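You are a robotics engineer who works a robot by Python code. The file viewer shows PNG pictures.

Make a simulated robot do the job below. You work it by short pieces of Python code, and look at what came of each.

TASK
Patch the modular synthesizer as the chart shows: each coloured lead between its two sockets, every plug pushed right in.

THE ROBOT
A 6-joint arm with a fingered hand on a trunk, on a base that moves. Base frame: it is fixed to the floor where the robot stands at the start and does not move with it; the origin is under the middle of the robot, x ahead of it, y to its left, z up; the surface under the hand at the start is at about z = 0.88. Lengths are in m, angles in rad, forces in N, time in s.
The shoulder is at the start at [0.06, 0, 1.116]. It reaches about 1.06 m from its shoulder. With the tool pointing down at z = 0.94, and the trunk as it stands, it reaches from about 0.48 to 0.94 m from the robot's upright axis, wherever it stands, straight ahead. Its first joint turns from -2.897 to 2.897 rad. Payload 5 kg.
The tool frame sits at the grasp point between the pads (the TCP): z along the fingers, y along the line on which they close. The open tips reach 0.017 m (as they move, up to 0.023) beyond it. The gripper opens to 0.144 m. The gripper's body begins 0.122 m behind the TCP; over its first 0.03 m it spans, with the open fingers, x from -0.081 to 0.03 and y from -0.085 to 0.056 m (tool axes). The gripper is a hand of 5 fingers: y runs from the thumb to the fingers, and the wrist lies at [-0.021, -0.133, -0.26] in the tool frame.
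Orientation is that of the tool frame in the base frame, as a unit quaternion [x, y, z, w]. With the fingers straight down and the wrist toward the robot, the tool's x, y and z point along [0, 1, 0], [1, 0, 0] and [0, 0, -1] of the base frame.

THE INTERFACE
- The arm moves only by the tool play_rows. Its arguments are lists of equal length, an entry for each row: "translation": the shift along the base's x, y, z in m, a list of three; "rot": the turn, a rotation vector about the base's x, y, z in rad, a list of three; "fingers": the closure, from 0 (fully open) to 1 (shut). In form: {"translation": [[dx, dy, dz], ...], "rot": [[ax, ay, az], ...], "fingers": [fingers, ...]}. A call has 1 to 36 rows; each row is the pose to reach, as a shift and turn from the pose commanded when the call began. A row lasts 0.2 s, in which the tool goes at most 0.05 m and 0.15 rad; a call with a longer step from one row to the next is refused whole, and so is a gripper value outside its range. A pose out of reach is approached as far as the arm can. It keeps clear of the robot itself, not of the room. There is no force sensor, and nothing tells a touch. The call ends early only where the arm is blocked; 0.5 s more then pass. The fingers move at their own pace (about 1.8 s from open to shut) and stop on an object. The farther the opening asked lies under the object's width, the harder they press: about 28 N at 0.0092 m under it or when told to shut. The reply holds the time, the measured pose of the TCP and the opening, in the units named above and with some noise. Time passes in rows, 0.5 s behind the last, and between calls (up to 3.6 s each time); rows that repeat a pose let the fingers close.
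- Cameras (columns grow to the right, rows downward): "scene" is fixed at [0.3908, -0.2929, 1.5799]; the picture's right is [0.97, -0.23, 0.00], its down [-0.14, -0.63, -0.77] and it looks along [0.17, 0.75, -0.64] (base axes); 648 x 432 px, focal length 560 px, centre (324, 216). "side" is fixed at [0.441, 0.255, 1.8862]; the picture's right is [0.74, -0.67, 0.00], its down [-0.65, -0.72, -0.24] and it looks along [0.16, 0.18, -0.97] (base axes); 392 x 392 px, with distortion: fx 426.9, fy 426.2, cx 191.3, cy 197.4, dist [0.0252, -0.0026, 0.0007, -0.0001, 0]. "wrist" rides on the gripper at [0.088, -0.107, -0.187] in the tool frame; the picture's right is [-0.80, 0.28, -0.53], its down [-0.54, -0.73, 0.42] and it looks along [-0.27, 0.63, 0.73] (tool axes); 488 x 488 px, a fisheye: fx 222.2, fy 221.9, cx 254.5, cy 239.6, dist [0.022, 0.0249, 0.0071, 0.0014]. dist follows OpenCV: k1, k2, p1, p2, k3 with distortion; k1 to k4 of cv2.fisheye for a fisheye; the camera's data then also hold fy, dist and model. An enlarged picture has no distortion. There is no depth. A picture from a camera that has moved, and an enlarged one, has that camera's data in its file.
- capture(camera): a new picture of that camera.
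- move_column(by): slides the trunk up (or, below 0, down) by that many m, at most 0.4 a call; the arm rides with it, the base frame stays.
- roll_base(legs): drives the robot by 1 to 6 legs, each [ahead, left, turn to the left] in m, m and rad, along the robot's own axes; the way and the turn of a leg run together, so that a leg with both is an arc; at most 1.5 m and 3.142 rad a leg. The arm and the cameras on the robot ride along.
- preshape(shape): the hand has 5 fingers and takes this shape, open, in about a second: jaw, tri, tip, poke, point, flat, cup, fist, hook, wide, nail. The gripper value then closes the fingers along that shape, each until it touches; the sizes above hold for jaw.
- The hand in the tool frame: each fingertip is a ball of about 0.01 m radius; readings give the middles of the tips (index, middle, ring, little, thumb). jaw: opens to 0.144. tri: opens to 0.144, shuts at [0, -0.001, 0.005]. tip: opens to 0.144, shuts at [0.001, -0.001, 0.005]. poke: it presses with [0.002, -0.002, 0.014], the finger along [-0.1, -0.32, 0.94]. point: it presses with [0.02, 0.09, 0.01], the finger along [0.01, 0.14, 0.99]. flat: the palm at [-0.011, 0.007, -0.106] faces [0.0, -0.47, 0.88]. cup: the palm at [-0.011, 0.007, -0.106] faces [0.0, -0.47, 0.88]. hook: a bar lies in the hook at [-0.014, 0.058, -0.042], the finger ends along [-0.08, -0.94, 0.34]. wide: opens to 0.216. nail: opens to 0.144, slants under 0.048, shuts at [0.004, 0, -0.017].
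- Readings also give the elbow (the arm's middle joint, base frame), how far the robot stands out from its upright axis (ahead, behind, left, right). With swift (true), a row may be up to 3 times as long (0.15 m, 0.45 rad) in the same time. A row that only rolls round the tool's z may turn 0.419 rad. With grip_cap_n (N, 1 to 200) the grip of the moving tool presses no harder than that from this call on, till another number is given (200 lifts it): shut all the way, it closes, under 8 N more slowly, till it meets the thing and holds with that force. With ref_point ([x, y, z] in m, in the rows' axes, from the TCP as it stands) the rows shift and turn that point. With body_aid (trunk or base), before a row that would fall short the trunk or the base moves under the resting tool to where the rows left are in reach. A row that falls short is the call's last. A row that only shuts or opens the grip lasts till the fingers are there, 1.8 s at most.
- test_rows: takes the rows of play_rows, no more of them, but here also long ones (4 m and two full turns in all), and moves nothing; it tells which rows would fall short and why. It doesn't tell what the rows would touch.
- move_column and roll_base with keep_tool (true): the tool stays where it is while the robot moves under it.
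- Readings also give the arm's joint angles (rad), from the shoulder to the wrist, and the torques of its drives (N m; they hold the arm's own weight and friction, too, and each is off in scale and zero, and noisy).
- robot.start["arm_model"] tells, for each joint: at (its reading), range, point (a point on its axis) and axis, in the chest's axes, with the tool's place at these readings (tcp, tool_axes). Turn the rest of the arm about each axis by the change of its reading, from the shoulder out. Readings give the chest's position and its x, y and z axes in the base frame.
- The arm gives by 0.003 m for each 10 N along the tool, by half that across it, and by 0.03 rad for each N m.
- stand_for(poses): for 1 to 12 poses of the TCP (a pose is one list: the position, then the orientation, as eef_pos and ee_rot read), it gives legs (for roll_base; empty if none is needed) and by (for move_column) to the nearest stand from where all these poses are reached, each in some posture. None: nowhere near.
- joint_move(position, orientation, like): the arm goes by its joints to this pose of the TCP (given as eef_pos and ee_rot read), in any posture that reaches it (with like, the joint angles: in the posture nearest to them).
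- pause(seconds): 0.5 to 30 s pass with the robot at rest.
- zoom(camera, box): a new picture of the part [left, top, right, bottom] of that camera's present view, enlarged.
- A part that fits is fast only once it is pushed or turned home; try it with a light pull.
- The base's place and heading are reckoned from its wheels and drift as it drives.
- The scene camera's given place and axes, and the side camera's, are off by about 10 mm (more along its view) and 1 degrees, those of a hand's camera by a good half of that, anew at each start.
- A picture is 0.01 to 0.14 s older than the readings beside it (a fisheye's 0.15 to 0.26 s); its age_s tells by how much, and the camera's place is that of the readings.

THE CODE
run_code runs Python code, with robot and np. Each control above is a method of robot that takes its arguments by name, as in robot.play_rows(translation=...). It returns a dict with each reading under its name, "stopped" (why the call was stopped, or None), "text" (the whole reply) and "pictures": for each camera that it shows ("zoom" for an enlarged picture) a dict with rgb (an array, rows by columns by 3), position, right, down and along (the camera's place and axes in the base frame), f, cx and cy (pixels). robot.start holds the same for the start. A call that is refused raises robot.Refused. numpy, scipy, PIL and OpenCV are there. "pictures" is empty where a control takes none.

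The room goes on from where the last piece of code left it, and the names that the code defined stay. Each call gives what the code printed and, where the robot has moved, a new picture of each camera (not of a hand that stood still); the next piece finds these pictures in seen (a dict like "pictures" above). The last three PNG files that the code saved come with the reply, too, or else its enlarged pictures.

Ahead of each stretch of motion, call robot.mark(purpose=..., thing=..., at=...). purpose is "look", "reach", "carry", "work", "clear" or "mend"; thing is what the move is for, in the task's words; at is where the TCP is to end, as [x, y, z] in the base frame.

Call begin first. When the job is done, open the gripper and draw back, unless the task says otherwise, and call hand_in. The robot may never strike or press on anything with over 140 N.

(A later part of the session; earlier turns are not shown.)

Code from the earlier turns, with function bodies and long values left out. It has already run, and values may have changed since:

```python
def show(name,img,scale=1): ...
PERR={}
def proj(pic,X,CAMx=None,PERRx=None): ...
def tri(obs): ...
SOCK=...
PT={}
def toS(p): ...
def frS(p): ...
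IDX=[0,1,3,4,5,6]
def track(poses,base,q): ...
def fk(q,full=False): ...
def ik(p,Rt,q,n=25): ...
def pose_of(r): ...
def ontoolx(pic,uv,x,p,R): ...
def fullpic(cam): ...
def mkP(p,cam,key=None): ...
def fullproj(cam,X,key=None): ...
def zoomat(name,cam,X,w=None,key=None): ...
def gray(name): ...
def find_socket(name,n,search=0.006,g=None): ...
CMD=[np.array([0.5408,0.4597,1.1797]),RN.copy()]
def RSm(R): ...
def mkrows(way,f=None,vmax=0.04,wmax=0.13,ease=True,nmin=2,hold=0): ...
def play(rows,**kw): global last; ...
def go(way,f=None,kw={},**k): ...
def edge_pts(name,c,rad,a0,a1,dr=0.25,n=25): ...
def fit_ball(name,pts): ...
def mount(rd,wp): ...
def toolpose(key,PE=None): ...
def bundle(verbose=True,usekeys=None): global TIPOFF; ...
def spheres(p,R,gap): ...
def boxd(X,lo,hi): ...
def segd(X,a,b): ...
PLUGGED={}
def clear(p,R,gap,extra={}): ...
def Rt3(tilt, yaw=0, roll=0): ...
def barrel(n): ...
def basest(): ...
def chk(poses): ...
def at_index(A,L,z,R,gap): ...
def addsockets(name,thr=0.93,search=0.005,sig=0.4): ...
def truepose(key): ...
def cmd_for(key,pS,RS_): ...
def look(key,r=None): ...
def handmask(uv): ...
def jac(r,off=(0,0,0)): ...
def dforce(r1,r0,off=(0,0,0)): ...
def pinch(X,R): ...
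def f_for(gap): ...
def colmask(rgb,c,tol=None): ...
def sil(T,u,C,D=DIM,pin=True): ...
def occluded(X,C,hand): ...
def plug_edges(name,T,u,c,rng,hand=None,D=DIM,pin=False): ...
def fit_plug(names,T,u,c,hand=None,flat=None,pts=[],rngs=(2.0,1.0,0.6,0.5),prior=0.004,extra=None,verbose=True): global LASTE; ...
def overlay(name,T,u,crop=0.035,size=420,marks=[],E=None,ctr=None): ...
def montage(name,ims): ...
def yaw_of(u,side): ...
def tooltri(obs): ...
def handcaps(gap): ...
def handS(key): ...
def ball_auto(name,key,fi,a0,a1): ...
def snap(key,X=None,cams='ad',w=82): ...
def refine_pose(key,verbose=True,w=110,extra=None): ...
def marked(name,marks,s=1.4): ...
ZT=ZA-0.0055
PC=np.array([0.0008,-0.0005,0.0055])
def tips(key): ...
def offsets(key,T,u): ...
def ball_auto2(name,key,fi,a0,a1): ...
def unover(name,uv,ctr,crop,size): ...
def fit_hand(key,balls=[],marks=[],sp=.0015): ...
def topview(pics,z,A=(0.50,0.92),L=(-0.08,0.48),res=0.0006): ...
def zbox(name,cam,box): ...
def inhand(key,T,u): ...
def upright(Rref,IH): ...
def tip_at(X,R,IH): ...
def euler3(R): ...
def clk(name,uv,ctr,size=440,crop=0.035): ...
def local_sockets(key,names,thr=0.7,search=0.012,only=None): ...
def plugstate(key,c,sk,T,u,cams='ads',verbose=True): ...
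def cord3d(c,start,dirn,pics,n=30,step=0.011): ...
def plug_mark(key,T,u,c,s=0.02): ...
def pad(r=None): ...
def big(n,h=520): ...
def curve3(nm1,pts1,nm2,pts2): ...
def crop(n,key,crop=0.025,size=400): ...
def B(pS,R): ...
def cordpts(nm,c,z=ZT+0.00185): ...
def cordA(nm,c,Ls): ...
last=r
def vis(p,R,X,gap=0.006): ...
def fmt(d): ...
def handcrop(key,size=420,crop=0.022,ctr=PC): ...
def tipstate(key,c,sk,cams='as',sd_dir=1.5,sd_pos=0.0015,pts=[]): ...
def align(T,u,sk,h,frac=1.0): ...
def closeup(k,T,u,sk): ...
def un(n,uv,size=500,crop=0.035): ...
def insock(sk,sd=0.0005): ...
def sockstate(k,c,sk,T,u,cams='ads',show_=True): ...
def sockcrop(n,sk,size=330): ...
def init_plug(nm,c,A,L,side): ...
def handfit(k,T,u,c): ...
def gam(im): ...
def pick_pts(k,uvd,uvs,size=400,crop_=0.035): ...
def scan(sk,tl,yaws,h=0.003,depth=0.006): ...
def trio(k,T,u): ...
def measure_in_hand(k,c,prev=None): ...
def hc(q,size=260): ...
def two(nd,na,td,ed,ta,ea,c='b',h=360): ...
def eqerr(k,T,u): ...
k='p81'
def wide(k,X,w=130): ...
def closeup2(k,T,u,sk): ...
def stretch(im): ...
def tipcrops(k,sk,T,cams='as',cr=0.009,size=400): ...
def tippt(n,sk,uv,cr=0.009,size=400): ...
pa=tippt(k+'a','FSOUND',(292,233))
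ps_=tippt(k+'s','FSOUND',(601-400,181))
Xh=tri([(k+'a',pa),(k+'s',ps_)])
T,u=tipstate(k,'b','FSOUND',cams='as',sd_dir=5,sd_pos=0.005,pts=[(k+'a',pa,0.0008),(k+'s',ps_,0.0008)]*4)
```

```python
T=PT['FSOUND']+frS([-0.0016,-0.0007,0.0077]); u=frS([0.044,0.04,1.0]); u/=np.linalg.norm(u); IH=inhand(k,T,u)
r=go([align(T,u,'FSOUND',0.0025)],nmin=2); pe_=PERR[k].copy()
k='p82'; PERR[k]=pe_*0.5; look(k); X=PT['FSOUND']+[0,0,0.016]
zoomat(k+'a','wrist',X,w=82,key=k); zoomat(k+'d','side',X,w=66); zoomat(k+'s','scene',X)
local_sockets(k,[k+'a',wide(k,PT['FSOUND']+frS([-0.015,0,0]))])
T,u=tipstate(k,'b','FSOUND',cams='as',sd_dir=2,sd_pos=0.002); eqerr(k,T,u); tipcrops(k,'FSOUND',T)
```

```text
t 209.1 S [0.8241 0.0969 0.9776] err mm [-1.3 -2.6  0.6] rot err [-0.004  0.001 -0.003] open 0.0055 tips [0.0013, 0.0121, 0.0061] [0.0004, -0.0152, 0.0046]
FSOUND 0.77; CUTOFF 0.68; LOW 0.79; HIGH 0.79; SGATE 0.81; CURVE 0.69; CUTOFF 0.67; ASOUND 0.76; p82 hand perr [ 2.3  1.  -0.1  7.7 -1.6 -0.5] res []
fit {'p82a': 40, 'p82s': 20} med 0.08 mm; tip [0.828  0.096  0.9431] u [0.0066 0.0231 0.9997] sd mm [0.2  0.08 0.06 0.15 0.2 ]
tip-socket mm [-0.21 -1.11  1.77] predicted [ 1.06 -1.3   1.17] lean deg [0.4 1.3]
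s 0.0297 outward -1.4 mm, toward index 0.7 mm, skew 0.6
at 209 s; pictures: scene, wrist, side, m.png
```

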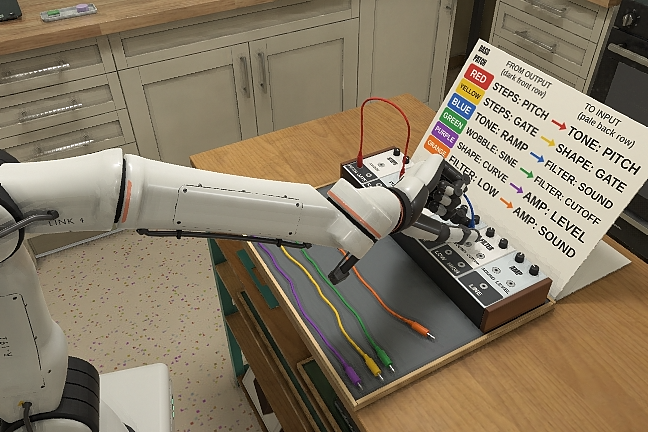

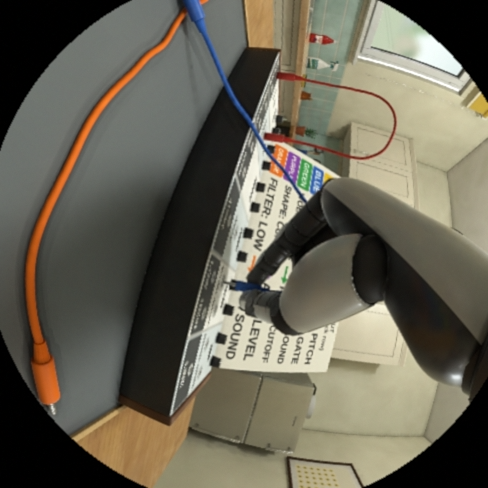

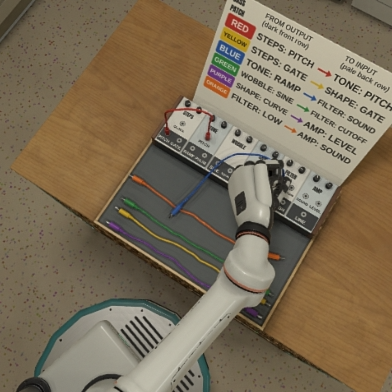

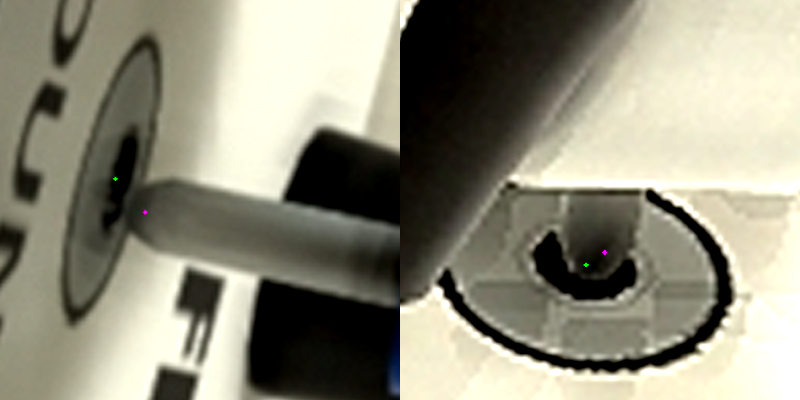

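```python
robot.mark(purpose='work',thing='blue plug into FILTER SOUND',at=(CMD[0]-[0,0,0.015]).tolist())
r0=last; IH=inhand(k,T,u); d_=frS([0.0003,0.0011,0])
r=go([(CMD[0]+d_+[0,0,-0.0005],CMD[1]),(CMD[0]+d_+[0,0,-0.009],CMD[1])],vmax=0.004); print('pad',pad(),dforce(r,r0,PC))
def lstate(k,c,sk,prev,cams='as'):
    PERR[k]=PERR[prev].copy(); look(k); X=PT[sk]+[0,0,0.012]
    zoomat(k+'a','wrist',X,w=82,key=k); zoomat(k+'d','side',X,w=66); zoomat(k+'s','scene',X)
    local_sockets(k,[k+'a',wide(k,PT[sk]+frS([-0.015,0,0]))],only=[n for n in SOCK if n!=sk]); p,R=toolpose(k)
    T0,u0=p+R@IH[0],R@IH[1]; ins=insock(sk)
    T,u=fit_plug([k+q for q in cams],T0,u0,c,hand=handS(k),rngs=(3,2,1.0,0.6,0.5),prior=0.01,extra=lambda a,b:np.r_[ins(a,b),(b-u0)/0.03])
    print('tip-socket',np.round(toS(T-PT[sk])*1000,1),'lean',np.round(np.degrees(toS(u)[:2]),1)); eqerr(k,T,u); closeup2(k,T,u,sk); return T,u
T,u=lstate('p83','b','FSOUND','p82')
```

```text
t 210.1 S [0.8251 0.098  0.9696] err mm [-0.6 -2.6  1.6] rot err [-0.003 -0.001 -0.002] open 0.0055 tips [0.0013, 0.0121, 0.0061] [-0.0013, -0.0148, 0.0046]
pad 0.0269 (array([ 3.8105, -0.1701,  2.6445]), array([ 0.6436,  0.3091, -0.0328,  0.0458,  0.1526, -0.0501]))
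CUTOFF 0.64; LOW 0.83; HIGH 0.82; SGATE 0.76; CURVE 0.76; CUTOFF 0.63; ASOUND 0.6; p83 hand perr [ 2.7 -0.7 -0.4  7.4  0.3  4.7] res []
fit {'p83a': 38, 'p83s': 18} med 0.12 mm; tip [0.8284 0.0971 0.9375] u [0.0422 0.0604 0.9973] sd mm [0.2  0.08 0.06 0.15 0.2 ]
tip-socket [ 0.2 -0.  -3.8] lean [2.4 3.5]
s 0.0295 outward -1.3 mm, toward index 0.8 mm, skew 0.3
at 210 s; pictures: scene, wrist, side, m.png
```

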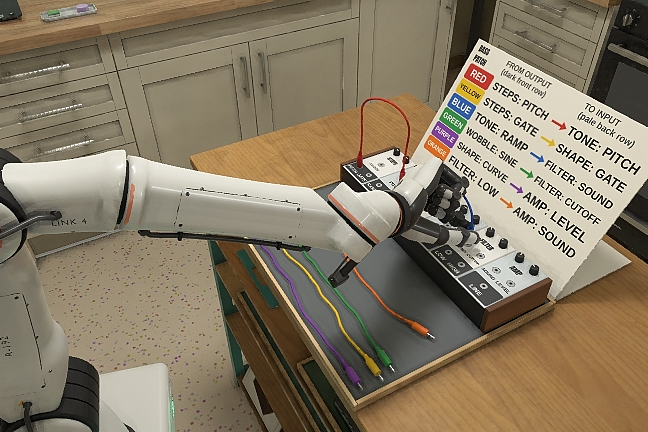

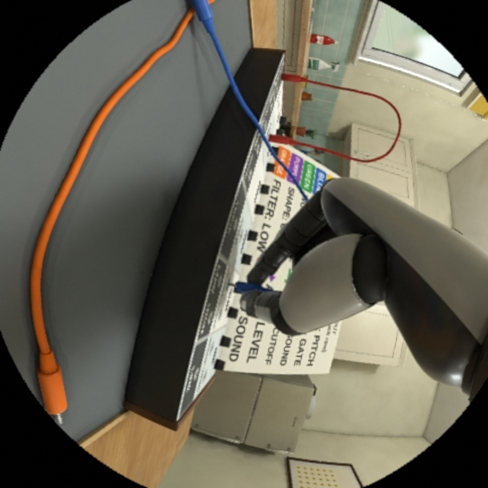

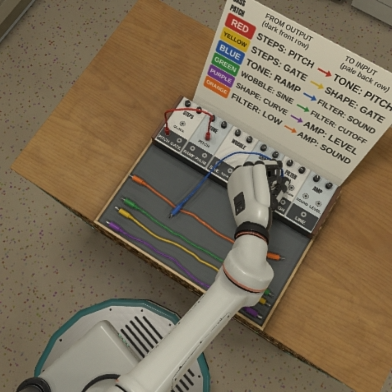

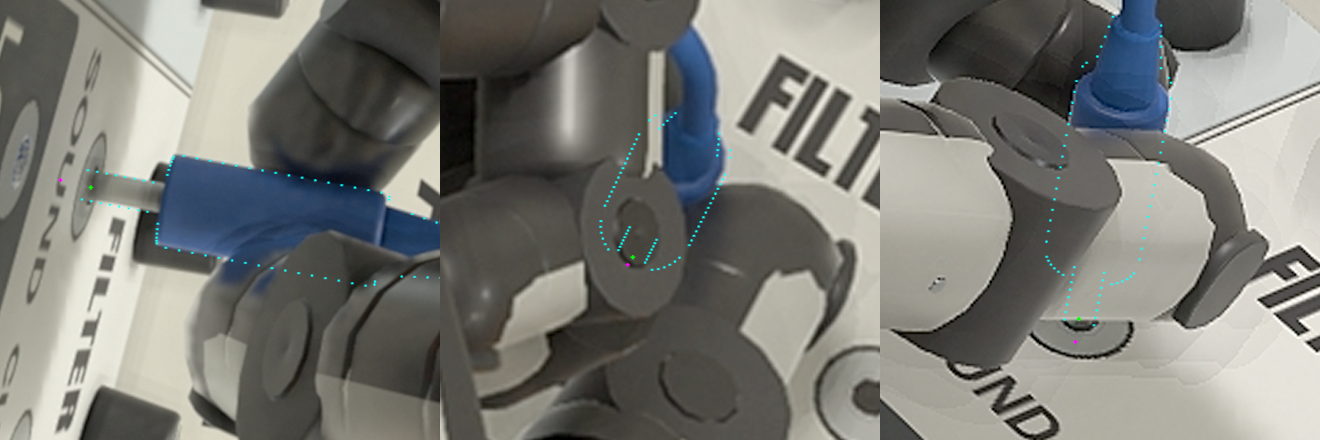

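```python
d_=frS([-0.0008,-0.0013,0]); IH=inhand('p83',T,u)
r=go([(CMD[0]+d_+[0,0,-0.001],CMD[1])],nmin=2,kw=dict(grip_cap_n=18))
r=go([(CMD[0]+[0,0,-0.0145],CMD[1])],vmax=0.005); print('pad',pad(),dforce(r,r0,PC))
T,u=lstate('p84','b','FSOUND','p83')
```

```text
t 210.9 S [0.8253 0.098  0.9687] err mm [ 0.4 -1.3  1.7] rot err [-0.003 -0.001 -0.002] open 0.0061 tips [0.002, 0.0122, 0.0058] [-0.001, -0.014, 0.0045]
t 212.2 S [0.8233 0.099  0.9627] err mm [-1.6 -0.3 10.2] rot err [-0.004 -0.001 -0.   ] open 0.006 tips [0.002, 0.0122, 0.0058] [-0.0052, -0.0131, 0.0025]
pad 0.0253 (array([13.7175,  0.4111, 11.8412]), array([-0.6273, -0.6405,  0.9413,  0.2483, -0.1449, -0.1585]))
CUTOFF 0.63; LOW 0.81; HIGH 0.77; SGATE 0.73; CURVE 0.65; CUTOFF 0.63; ASOUND 0.61; p84 hand perr [ 1.9  1.2 -0.3  8.4 -1.3  5.5] res []
fit {'p84a': 23, 'p84s': 20} med 0.08 mm; tip [0.8277 0.0965 0.9325] u [0.0362 0.07   0.9969] sd mm [0.14 0.08 0.14 0.12 0.18]
tip-socket [-0.4 -0.6 -8.8] lean [2.1 4. ]
s 0.0287 outward -1.0 mm, toward index 0.5 mm, skew -10.1
at 212 s; pictures: scene, wrist, side, m.png
```

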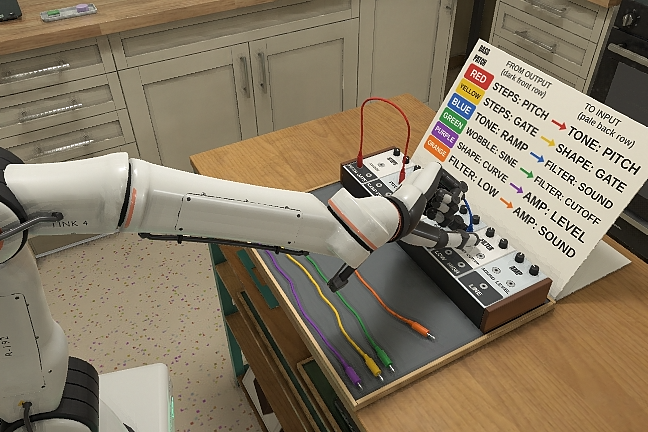

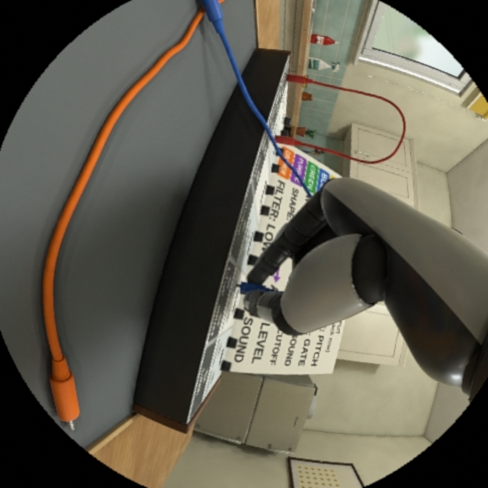

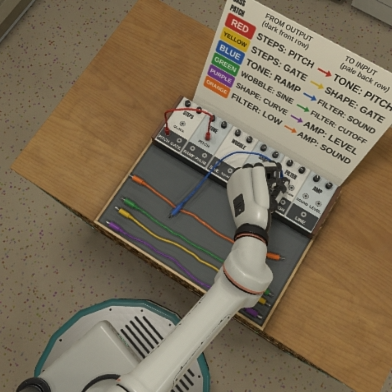

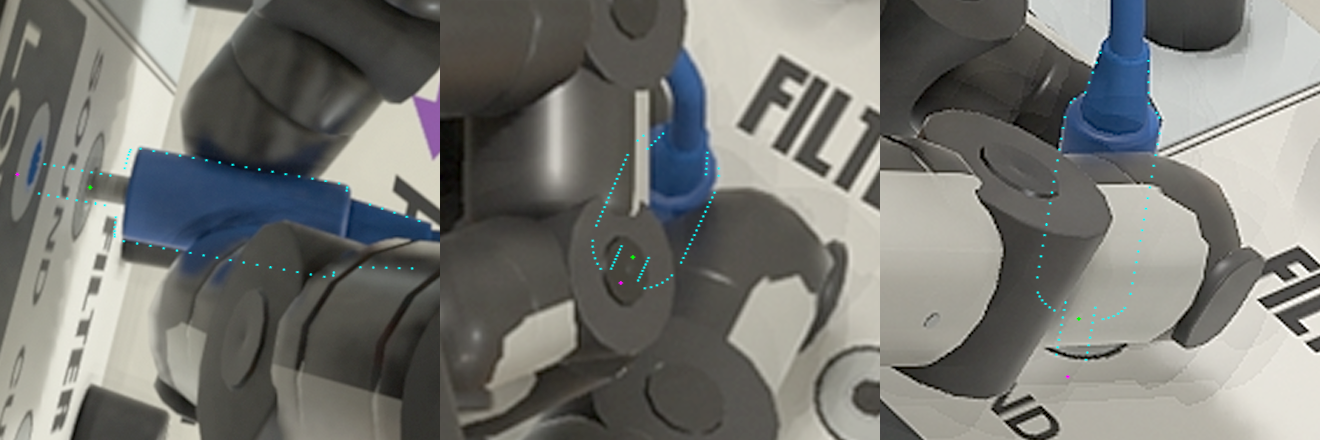

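```python
k='p84'; S0=PT['FSOUND']; Z1=np.array([0,0,1.])
def upright_view(k,sk,depth):
    S0=PT[sk]; montage('m',[gam(overlay(k+q,S0-Z1*depth,Z1,ctr=S0+[0,0,0.022],crop=0.026,size=440,marks=[(S0,(0,255,0)),(S0+Z1*(0.049-depth),(255,255,0))])) for q in 'ads'])
upright_view(k,'FSOUND',0.008)
T2,u2=fit_plug([k+'d',k+'s',k+'a'],S0-Z1*0.008,Z1,'b',hand=None,rngs=(3,2,1.0,0.6,0.5),prior=0.01,extra=insock('FSOUND'))
print(np.round(toS(T2-S0)*1000,1),np.degrees(toS(u2)[:2]))
```

```text
fit {'p84d': 18, 'p84s': 21, 'p84a': 36} med 0.12 mm; tip [0.8279 0.0969 0.9334] u [0.0291 0.0597 0.9978] sd mm [0.16 0.07 0.05 0.13 0.17]
[-0.2 -0.2 -7.9] [1.6651 3.4225]
at 212 s; pictures: m.png
```

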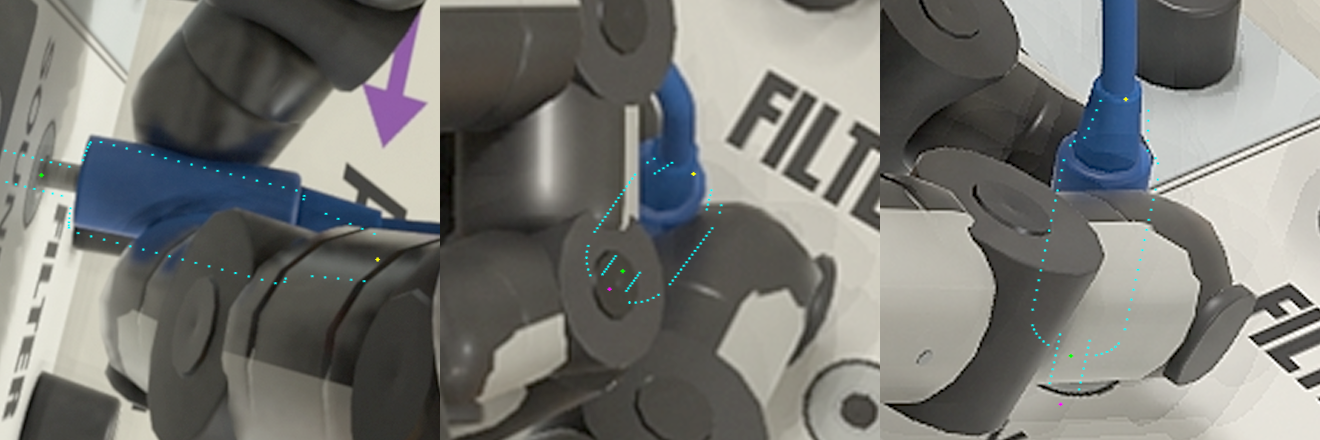

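```python
r=go([(CMD[0]+frS([-0.0013,-0.0028,0]),CMD[1])],nmin=2); print('pad',pad(),dforce(r,r0,PC))
IH=inhand('p84',T2,u2)
T,u=lstate('p85','b','FSOUND','p84',cams='ads')
```

```text
t 212.9 S [0.8224 0.0978 0.9581] err mm [-1.2  1.3  5.6] rot err [-0.001  0.003  0.001] open 0.0062 tips [0.0013, 0.0117, 0.006] [-0.0035, -0.013, 0.0035]
pad 0.0247 (array([8.3944, 2.3031, 6.1059]), array([ 0.1078, -0.112 ,  0.451 ,  0.1022,  0.043 , -0.1408]))
CUTOFF 0.53; LOW 0.75; CURVE 0.58; CUTOFF 0.57; ASOUND 0.52; p85 hand perr [-0.1  1.8  2.4  0.7 -1.4  1.2] res []
fit {'p85a': 36, 'p85d': 0, 'p85s': 17} med 0.08 mm; tip [0.8266 0.0965 0.9315] u [0.0526 0.0478 0.9975] sd mm [0.15 0.07 0.06 0.17 0.23]
tip-socket [-1.5 -0.6 -9.9] lean [3.  2.7]
s 0.0268 outward 0.1 mm, toward index 1.7 mm, skew -6.3
at 213 s; pictures: scene, wrist, side, m.png
```

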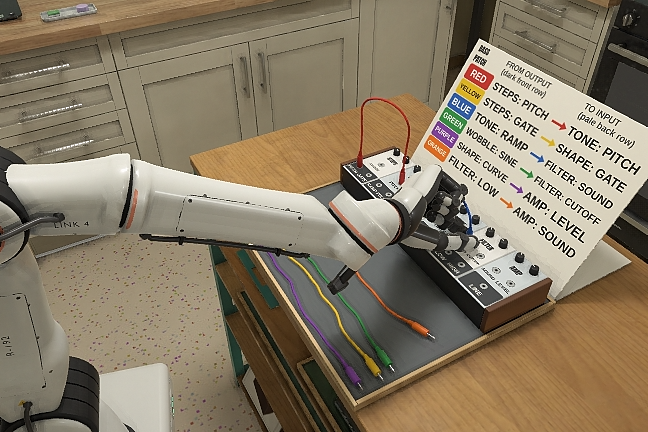

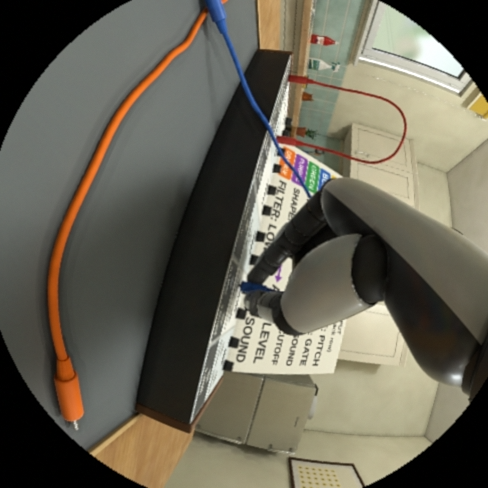

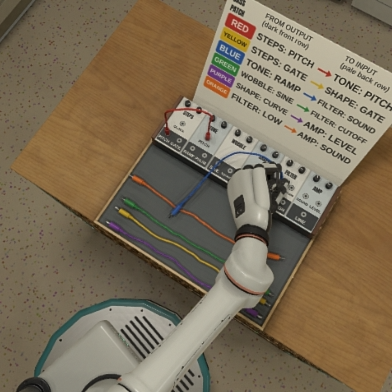

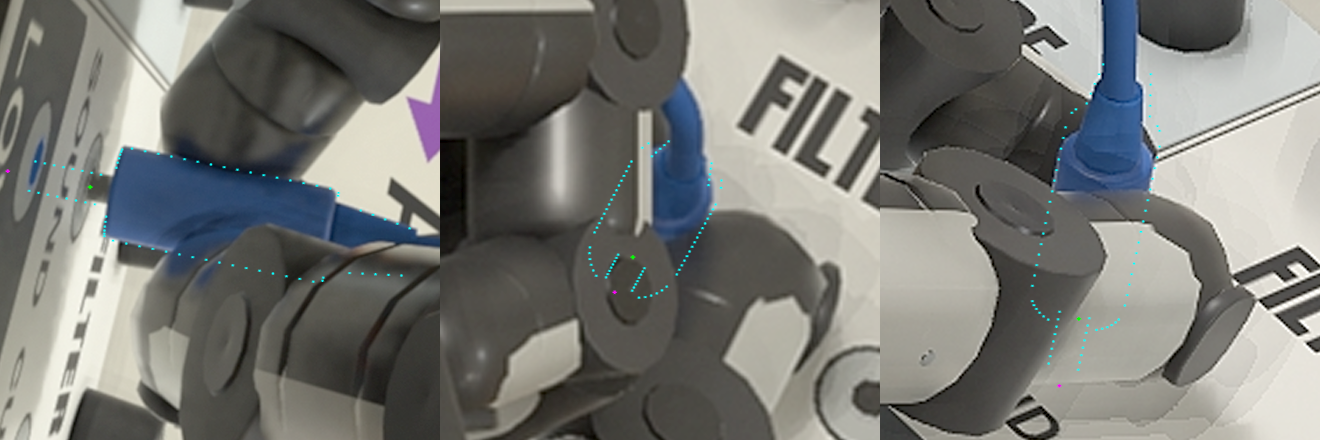

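```python
r=go([(CMD[0]+frS([-0.0006,-0.001,-0.007]),CMD[1])],vmax=0.005,nmin=2); print('pad',pad(),dforce(r,r0,PC))
IH=inhand('p85',T,u)
T,u=lstate('p86','b','FSOUND','p85',cams='ads')
```

```text
t 213.4 S [0.8224 0.0975 0.9577] err mm [-0.6  2.  12.2] rot err [-0.002  0.006  0.002] open 0.0062 tips [0.0016, 0.0125, 0.0064] [-0.0035, -0.013, 0.0035]
pad 0.0255 (array([13.5874,  3.2907,  8.7708]), array([-0.2877, -0.3775,  0.6349,  0.159 , -0.0628, -0.123 ]))
CUTOFF 0.47; LOW 0.45; SGATE 0.47; CURVE 0.3; CUTOFF 0.48; LOW 0.48; HIGH 0.4; ASOUND 0.53; p86 hand perr [ 0. -0.  0.  0.  0.  0.] res []
fit {'p86a': 37, 'p86d': 0, 'p86s': 21} med 0.08 mm; tip [0.8259 0.0949 0.9296] u [0.0177 0.0408 0.999 ] sd mm [0.17 0.08 0.06 0.14 0.2 ]
tip-socket [ -2.3  -2.2 -11.7] lean [1.  2.3]
s 0.0267 outward -0.2 mm, toward index 1.3 mm, skew -8.4
at 213 s; pictures: scene, wrist, side, m.png
```

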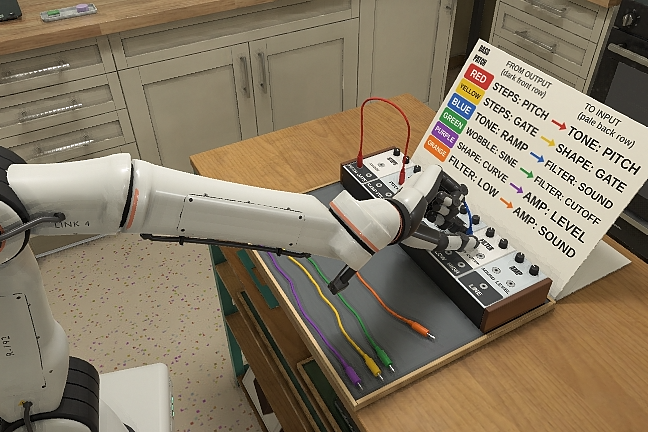

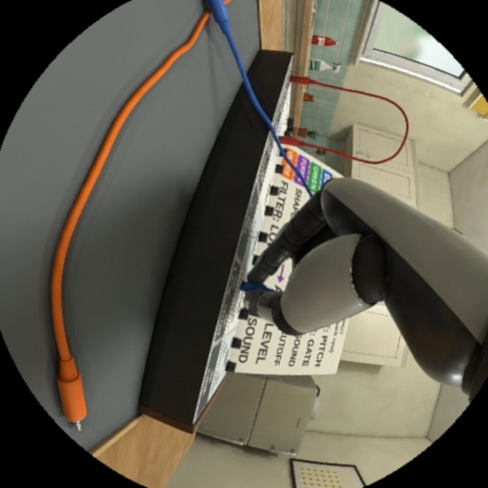

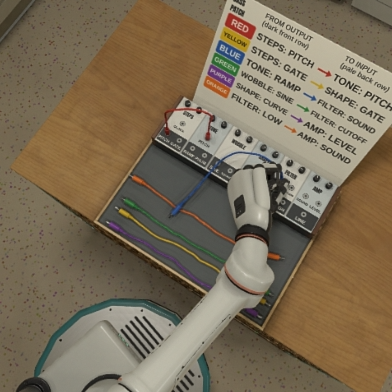

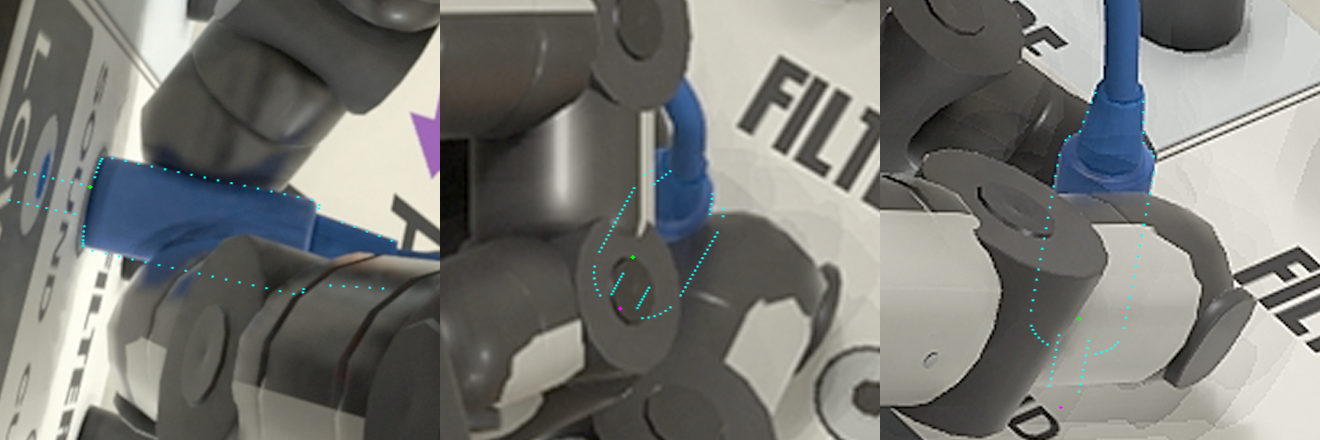

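```python
robot.mark(purpose='clear',thing='blue plug in FILTER SOUND',at=(CMD[0]-CMD[1][:,2]*0.06).tolist())
r=go([(CMD[0]+frS([0.0005,0.002,0.012]),CMD[1])],f=f_for(0.021),nmin=3); PLUGGED['FSOUND']='b'
r=go([(CMD[0]-CMD[1][:,2]*0.03+[0,0,0.003],CMD[1]),(CMD[0]-CMD[1][:,2]*0.075+[0,0,0.02],CMD[1])],vmax=0.025)
k='p87'; look(k); refine_pose(k)
zoomat('q1','scene',PT['FSOUND']+[0,0,0.014]); zoomat('q3','wrist',PT['FSOUND']+[0,0,0.014],w=82,key=k)
X=frS([0.66,0.265,0.9]); zoomat('Bd1','side',X,w=66); zoomat('Bs1','scene',X); zoomat('Ba1','wrist',X,w=100,key=k)
montage('m',[gam(sockcrop('q1','FSOUND')),gam(sockcrop('q3','FSOUND'))]); show('m2',np.hstack([big(n,400) for n in ('Bd1','Bs1','Ba1')]))
```

```text
t 214.4 S [0.823  0.097  0.9648] err mm [-0.6 -0.5  7.3] rot err [-0.004  0.017 -0.001] open 0.0239 tips [0.0013, 0.0213, 0.0051] [-0.0002, -0.0217, 0.004]
t 216.1 S [0.7652 0.1234 1.0233] err mm [-0.4 -0.7  6.2] rot err [-0.004  0.017 -0.001] open 0.0223 tips [0.0007, 0.0197, 0.0054] [0.0005, -0.0212, 0.0039]
p87 7 sockets; perr [ 1.9 -0.1 -0.7  7.1  1.8  4. ] rms px 0.09
at 216 s; pictures: scene, wrist, side, m.png, m2.png
```

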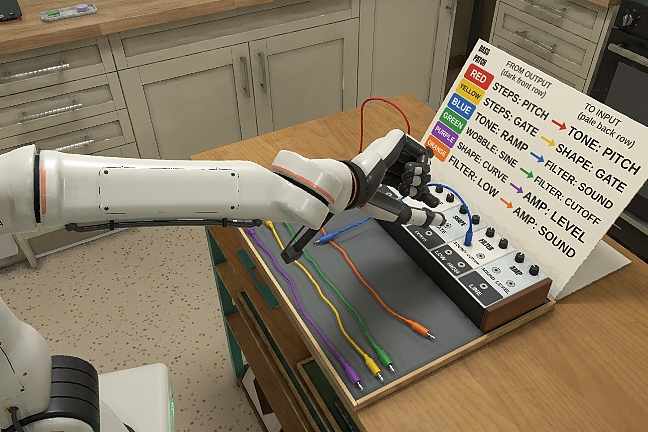

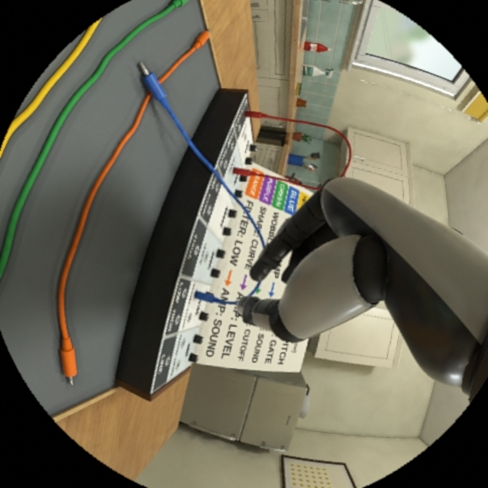

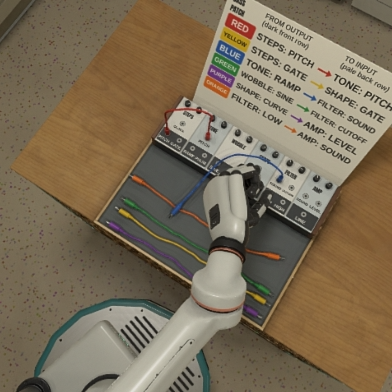

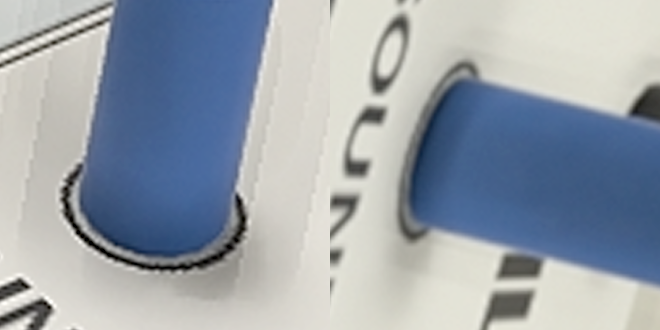

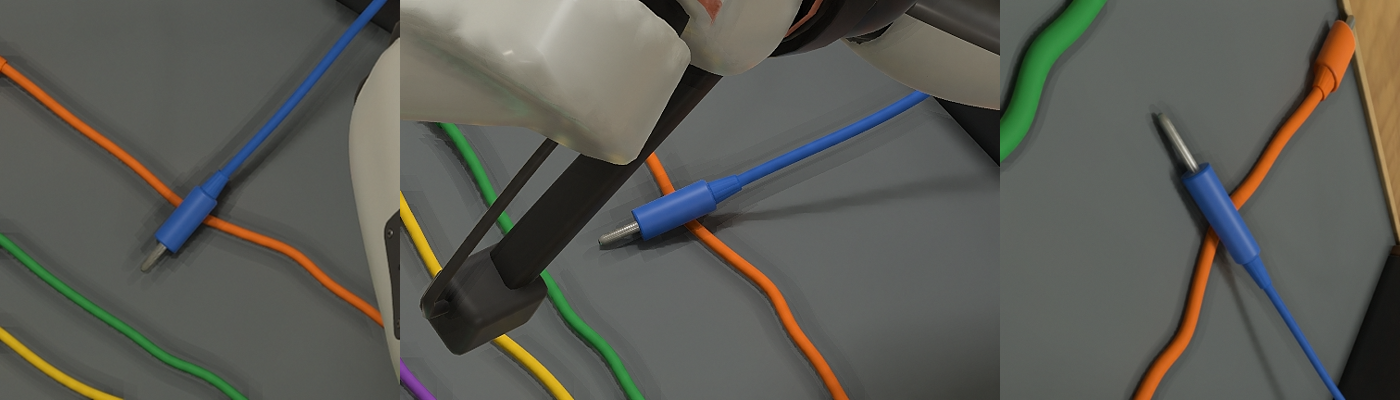

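```python
def resync():
    p,R=pose_of(last); CMD[0]=p+frS([0.001,0.0015,-0.0003]); CMD[1]=R
resync()
f1=392/400; f2=432/400
T0_=tri([('Bd1',np.array([145,268.])*f1),('Bs1',np.array([602-400,243.])*f2)]); e_=tri([('Bd1',np.array([224,175.])*f1),('Bs1',np.array([741-400,182.])*f2)])
T,u=fit_plug(['Bd1','Bs1','Ba1'],T0_,e_-T0_,'b',rngs=(3,2,1,0.6,0.5)); yw=yaw_of(u,'L'); print(yw,np.degrees(np.arcsin(u[2])),[toS(T+u*s_) for s_ in (0.013,0.028,0.035,0.049)])
print(cordA('Bd1','o',[0.24,0.25,0.26,0.27,0.28,0.29,0.30,0.31]))
G=toS(T+u*0.035)
for tl in (8,16):
    Rg=Rt3(tl,yw,0); pe=pinch(G,Rg); print(tl,fmt({a:b for a,b in clear(pe,Rg,0.018).items() if b[0]<50})); chk([(pinch([0.70,0.22,0.99],Rt3(-15,yw,0)),Rt3(-15,yw,0)),(pe,Rg)])
Rg=Rt3(14,yw,0); IH=(Rg.T@(toS(T)-pinch(G,Rg)),Rg.T@toS(u)); print(IH)
S_=toS(PT['RAMP'])
for y_ in (0,20,40,55,70,85):
    Ri=upright(Rt3(-56,y_,0),IH); ph=tip_at(S_+[0,0,0.003],Ri,IH); pe=tip_at(S_-[0,0,0.013],Ri,IH)
    q=track([(pinch(G+[0,0,0.05],Rg),Rg),(ph,Ri)],basest(),np.array(last['joint angles']))[-1]
    print(y_,fmt(vis(ph,Ri,S_+[0,0,0.004])),'|',fmt({a:b for a,b in clear(pe,Ri,0.016).items() if b[0]<40}),np.round(q[0][IDX],2),round(q[2],3))
montage('m',[overlay(n,T,u,size=330) for n in ('Bd1','Bs1','Ba1')])
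```

```text
fit {'Bd1': 58, 'Bs1': 58, 'Ba1': 56} med 0.18 mm; tip [0.6262 0.2699 0.8927] u [ 0.9493 -0.168   0.2657] sd mm [0.04 0.05 0.08 0.15 0.1 ]
79.961269489945 15.406405405783786 [array([0.6386, 0.2677, 0.8962]), array([0.6528, 0.2652, 0.9002]), array([0.6595, 0.264 , 0.902 ]), array([0.6728, 0.2616, 0.9057])]
[(0.24, 0.6596), (0.25, 0.6575), (0.26, 0.656), (0.27, None), (0.28, 0.6568), (0.29, 0.6586), (0.3, 0.6592), (0.31, 0.6603)]
8 synth:17.8(l2) tray:16.7(i20)
[0.699 0.221 0.996] [-0.15  0.08  1.56  0.22  1.52 -2.18] err 0.0001 sv 0.062
[0.661 0.264 0.907] [-0.21  0.27  1.54  0.14  1.71 -2.07] err 0.0 sv 0.111
16 synth:8.4(l3) tray:16.4(i20)
[0.699 0.221 0.996] [-0.15  0.08  1.56  0.22  1.52 -2.18] err 0.0001 sv 0.062
[0.662 0.264 0.907] [-0.2   0.38  1.42  0.07  1.88 -2.06] err 0.0 sv 0.106
(array([ 0.0313, -0.0005,  0.0227]), array([-0.8712, -0.    , -0.491 ]))
0 s:16.0(t10) d:-2.0(t10) a:24.0(t10) | synth:10.8(t10) knob:36.3(i2) PITCHo:22.2(m1) TPITCH:11.9(i1) [-0.91  0.53  1.25 -1.71  1.7  -0.03] 0.092
20 s:12.0(t10) d:-7.0(t10) a:24.0(t10) | synth:10.8(t10) PITCHo:6.9(i3) TPITCH:17.7(i10) [-0.9   0.27  1.63 -1.62  1.24  0.14] 0.094
40 s:10.0(t10) d:-9.0(t10) a:24.0(t10) | synth:10.8(t10) PITCHo:-6.8(i2) TPITCH:23.6(i10) [-0.81  0.05  1.89 -1.59  0.75  0.23] 0.063
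55 s:9.0(t10) d:-7.0(t1) a:24.0(t10) | synth:10.8(t10) PITCHo:1.4(i2) TPITCH:28.1(i10) [-0.69 -0.06  2.02 -1.53  0.34  0.24] 0.031
70 s:8.0(t1) d:-5.0(t1) a:24.0(t10) | synth:10.8(t10) PITCHo:13.3(i2) TPITCH:30.5(t10) [-0.53 -0.12  2.07  1.34  0.11 -2.69] 0.012
85 s:6.0(t1) d:-1.0(t1) a:24.0(t10) | synth:10.8(t10) PITCHo:20.8(i1) TPITCH:25.7(t10) [-0.36 -0.09  2.04  1.28  0.57 -3.  ] 0.057
at 216 s; pictures: m.png
```

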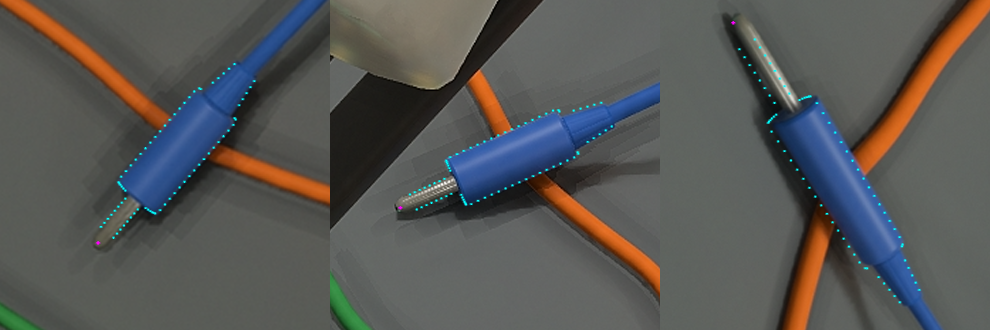

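```python
print(basest())
```

```text
(np.float64(0.09892268214636235), np.float64(0.17420741361081554), np.float64(-0.27242979252960176), np.float64(0.8909))
at 216 s; pictures: none, as the robot has not moved
```

```python
b0=basest(); Ri=upright(Rt3(-58,80,0),IH); ph=tip_at(S_+[0,0,0.003],Ri,IH); Rm=Rt3(-25,80,0)
for dl,dz in ((0,0),(0,-0.1),(0,-0.2),(0,0.12),(0.1,0),(0.2,0),(0.1,-0.1)):
    b=(b0[0],b0[1]+dl,b0[2],b0[3]+dz)
    q=track([(pinch([0.70,0.22,0.99],Rt3(-15,70,0)),Rt3(-15,70,0)),(pinch(G,Rg),Rg),(pinch([0.72,0.29,1.0],Rm),Rm),(ph,Ri)],b,np.array(last['joint angles']))
    print(dl,dz,'pick',np.round(q[1][0][IDX],2),round(q[1][2],3),'ins',np.round(q[-1][0][IDX],2),round(q[-1][1],4),round(q[-1][2],3))
print(last['text'])
```

```text
0 0 pick [-0.2   0.35  1.45  0.09  1.84 -2.06] 0.108 ins [-0.42 -0.11  2.06  1.34  0.42 -2.95] 0.0001 0.042
0 -0.1 pick [-0.2   0.34  1.22 -0.05  2.11 -2.05] 0.091 ins [-0.42 -0.15  1.86  0.78  0.53 -2.4 ] 0.0 0.053
0 -0.2 pick [-0.2   0.44  0.83 -0.27  2.51 -2.13] 0.053 ins [-0.42 -0.13  1.6   0.44  0.74 -2.13] 0.0 0.07
0 0.12 pick [-0.2   0.44  1.62  0.23  1.56 -2.11] 0.116 ins [-0.43  0.04  2.2   2.02  0.48 -3.  ] 0.2148 0.046
0.1 0 pick [-0.03  0.4   1.39 -0.03  2.   -2.27] 0.102 ins [-0.16 -0.11  2.07  1.23  0.69 -3.  ] 0.0275 0.069
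0.2 0 pick [ 0.13  0.49  1.24 -0.19  2.2  -2.48] 0.088 ins [ 0.08 -0.05  2.    1.11  0.95 -3.  ] 0.0668 0.093
0.1 -0.1 pick [-0.03  0.4   1.14 -0.2   2.31 -2.3 ] 0.08 ins [-0.16 -0.16  1.87  0.89  0.78 -2.72] 0.0 0.077
clock: 216.1
eef_pos: [0.7038, 0.3247, 1.0233]
ee_rot: [0.087, 0.873, -0.031, 0.479]
opening: 0.0223
shape: tip
fingertips: [[0.0007, 0.0197, 0.0054], [-0.0123, -0.0061, -0.0672], [-0.0351, -0.0103, -0.0793], [-0.0522, -0.0121, -0.0878], [0.0005, -0.0212, 0.0039]]
joint angles: [-0.091, -0.225, 0.0, 2.054, 0.998, 0.546, -2.616]
joint torques: [-0.83, -10.34, -1.51, -23.48, 1.53, -0.26, 0.46]
elbow: [0.0698, 0.1901, 1.2424]
joints allow a turn about the tool's z of: [0.175, -1.571]
trunk travel left (down, up): [-0.3, 0.29]
robot x, y, heading: [0.0485, 0.1895, 0.0]
stands out: [0.678, 0.319, 0.319, 0.319]
chest position: [0.0484, 0.1944, 0.8909]
chest axes: [[1.0, -0.0008, -0.0005], [0.0007, 1.0, -0.0006], [0.0005, 0.0006, 1.0]]
at 216 s; pictures: none, as the robot has not moved
```

```python
G=toS(T+u*0.0358); Rg=Rt3(12,yw+1,5); zt_=Rg[:,2]
robot.mark(purpose='reach',thing='blue lead, second plug',at=frS(pinch(G,Rg)).tolist())
R1_=Rt3(-30,70,2); hv=G-zt_*0.022
r=go([B(pinch([0.715,0.18,1.035],R1_),R1_),B(pinch(hv+[0,0,0.105],Rg),Rg)],f=f_for(0.018),vmax=0.03,wmax=0.135)
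z0=last['eef_pos'][2]
r=robot.move_column(by=-0.105); last=r; print(r['stopped'],r['eef_pos'],r['chest position']); CMD[0]=CMD[0]+[0,0,-0.105]
print('err',toS(np.array(r['eef_pos'])-CMD[0]))
k='p88'; snap(k,X=frS(G),cams='ads')
T,u=fit_plug([k+'s',k+'a'],T,u,'b',hand=handS(k),rngs=(2,1,0.6,0.5),prior=0.0005); eqerr(k,T,u); trio(k,T,u)
```

```text
t 218.8 S [0.6649 0.2646 1.0361] err mm [-2.2 -1.   2.3] rot err [-0.003  0.005 -0.009] open 0.0174 tips [0.0005, 0.019, 0.0053] [-0.0002, -0.02, 0.0047]
None [0.5705, 0.4338, 0.9293] [0.0495, 0.1943, 0.7864]
err [-0.0009 -0.0013  0.0005]
p88 2 sockets; perr [-0.2 -0.7 -0.  -0.7  0.5 -1.8] rms px 0.02
pinch [0.6644 0.2639 0.9251] index [0.6679 0.283  0.9235] thumb [0.6623 0.2446 0.9274]
fit {'p88s': 46, 'p88a': 48} med 0.07 mm; tip [0.6262 0.27   0.8925] u [ 0.9478 -0.1745  0.2667] sd mm [0.05 0.05 0.08 0.2  0.12]
s 0.0464 outward 20.2 mm, toward index 0.9 mm, skew -3.5
at 221 s; pictures: scene, wrist, side, m.png
```

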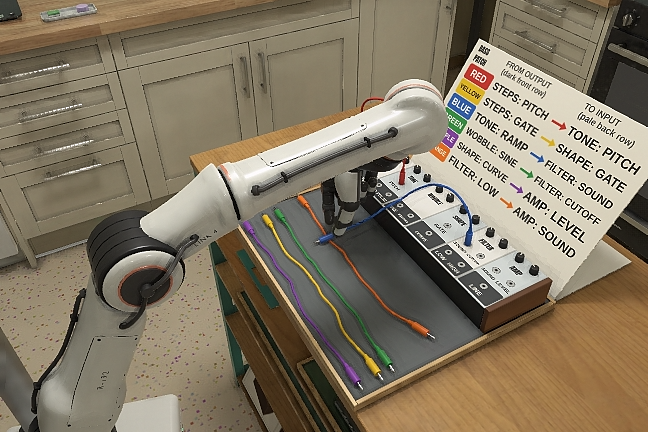

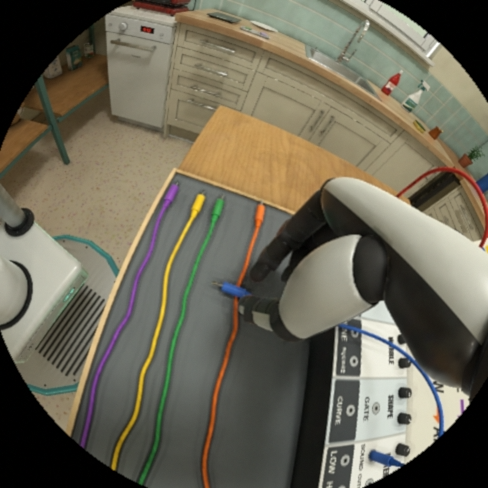

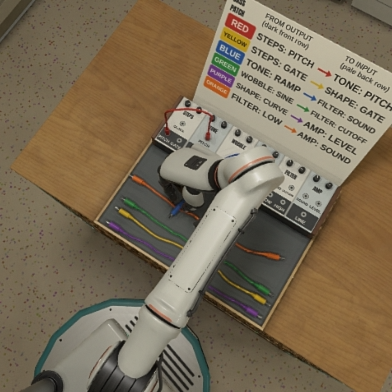

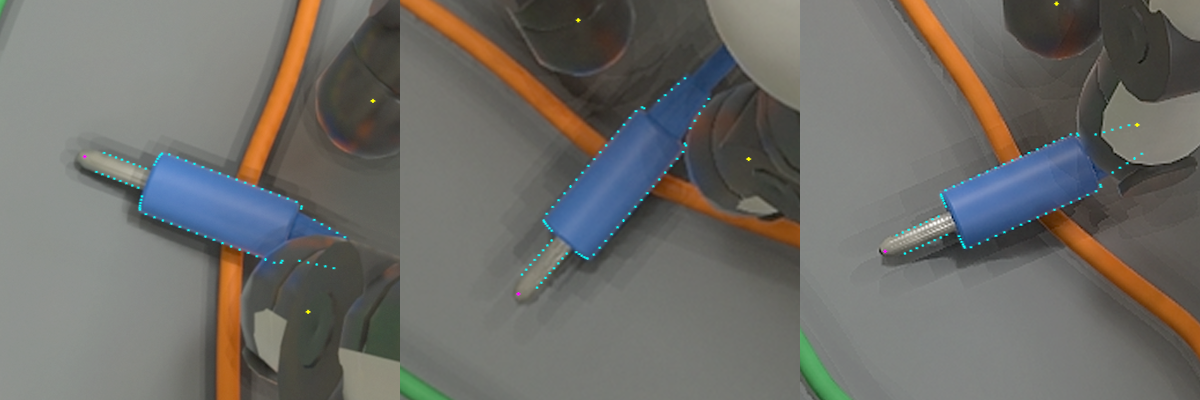

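```python
r0=last
r=go([cmd_for(k,pinch(G+[0,0.0003,-0.0003],Rg),Rg)],vmax=0.008); print(dforce(r,r0,PC))
k='p89'; snap(k,X=frS(G),cams='ads')
T2,u2=fit_plug([k+'s',k+'a',k+'d'],T,u,'b',hand=handS(k),rngs=(2,1,0.6,0.5),prior=0.001); eqerr(k,T2,u2)
mkk=plug_mark(k,T,u,'b'); fit_hand(k,[],[mkk]); v,n_,y_=eqerr(k,T,u); print('heights',np.round([1000*(x[2]-ZT) for x in tips(k)],1)); trio(k,T,u)
```

```text
t 222.0 S [0.6617 0.2662 0.9111] err mm [-1.2  0.3  5.4] rot err [ 0.008  0.004 -0.012] open 0.0175 tips [0.0004, 0.0178, 0.0066] [-0.0002, -0.02, 0.0047]
(array([3.7802, 1.4774, 7.9214]), array([ 0.0422, -0.954 ,  0.7591,  0.054 , -0.0526, -0.084 ]))
p89 2 sockets; perr [-0.1  0.2 -0.2  0.3  0.5  0.3] rms px 0.0
pinch [0.6601 0.2643 0.9065] index [0.6631 0.2822 0.9039] thumb [0.6581 0.2449 0.9085]
fit {'p89s': 39, 'p89a': 51, 'p89d': 56} med 0.1 mm; tip [0.626  0.2696 0.8929] u [ 0.9533 -0.1623  0.2548] sd mm [0.05 0.04 0.08 0.17 0.12]
s 0.0371 outward 2.8 mm, toward index 0.5 mm, skew -3.8
p89 hand perr [-0.1  0.4 -0.4 -0.1  0.1 -0.6] res [0.5 0.1]
s 0.0372 outward 2.5 mm, toward index 0.3 mm, skew -4.6
heights [11.8 16.5]
at 222 s; pictures: scene, wrist, side, m.png
```

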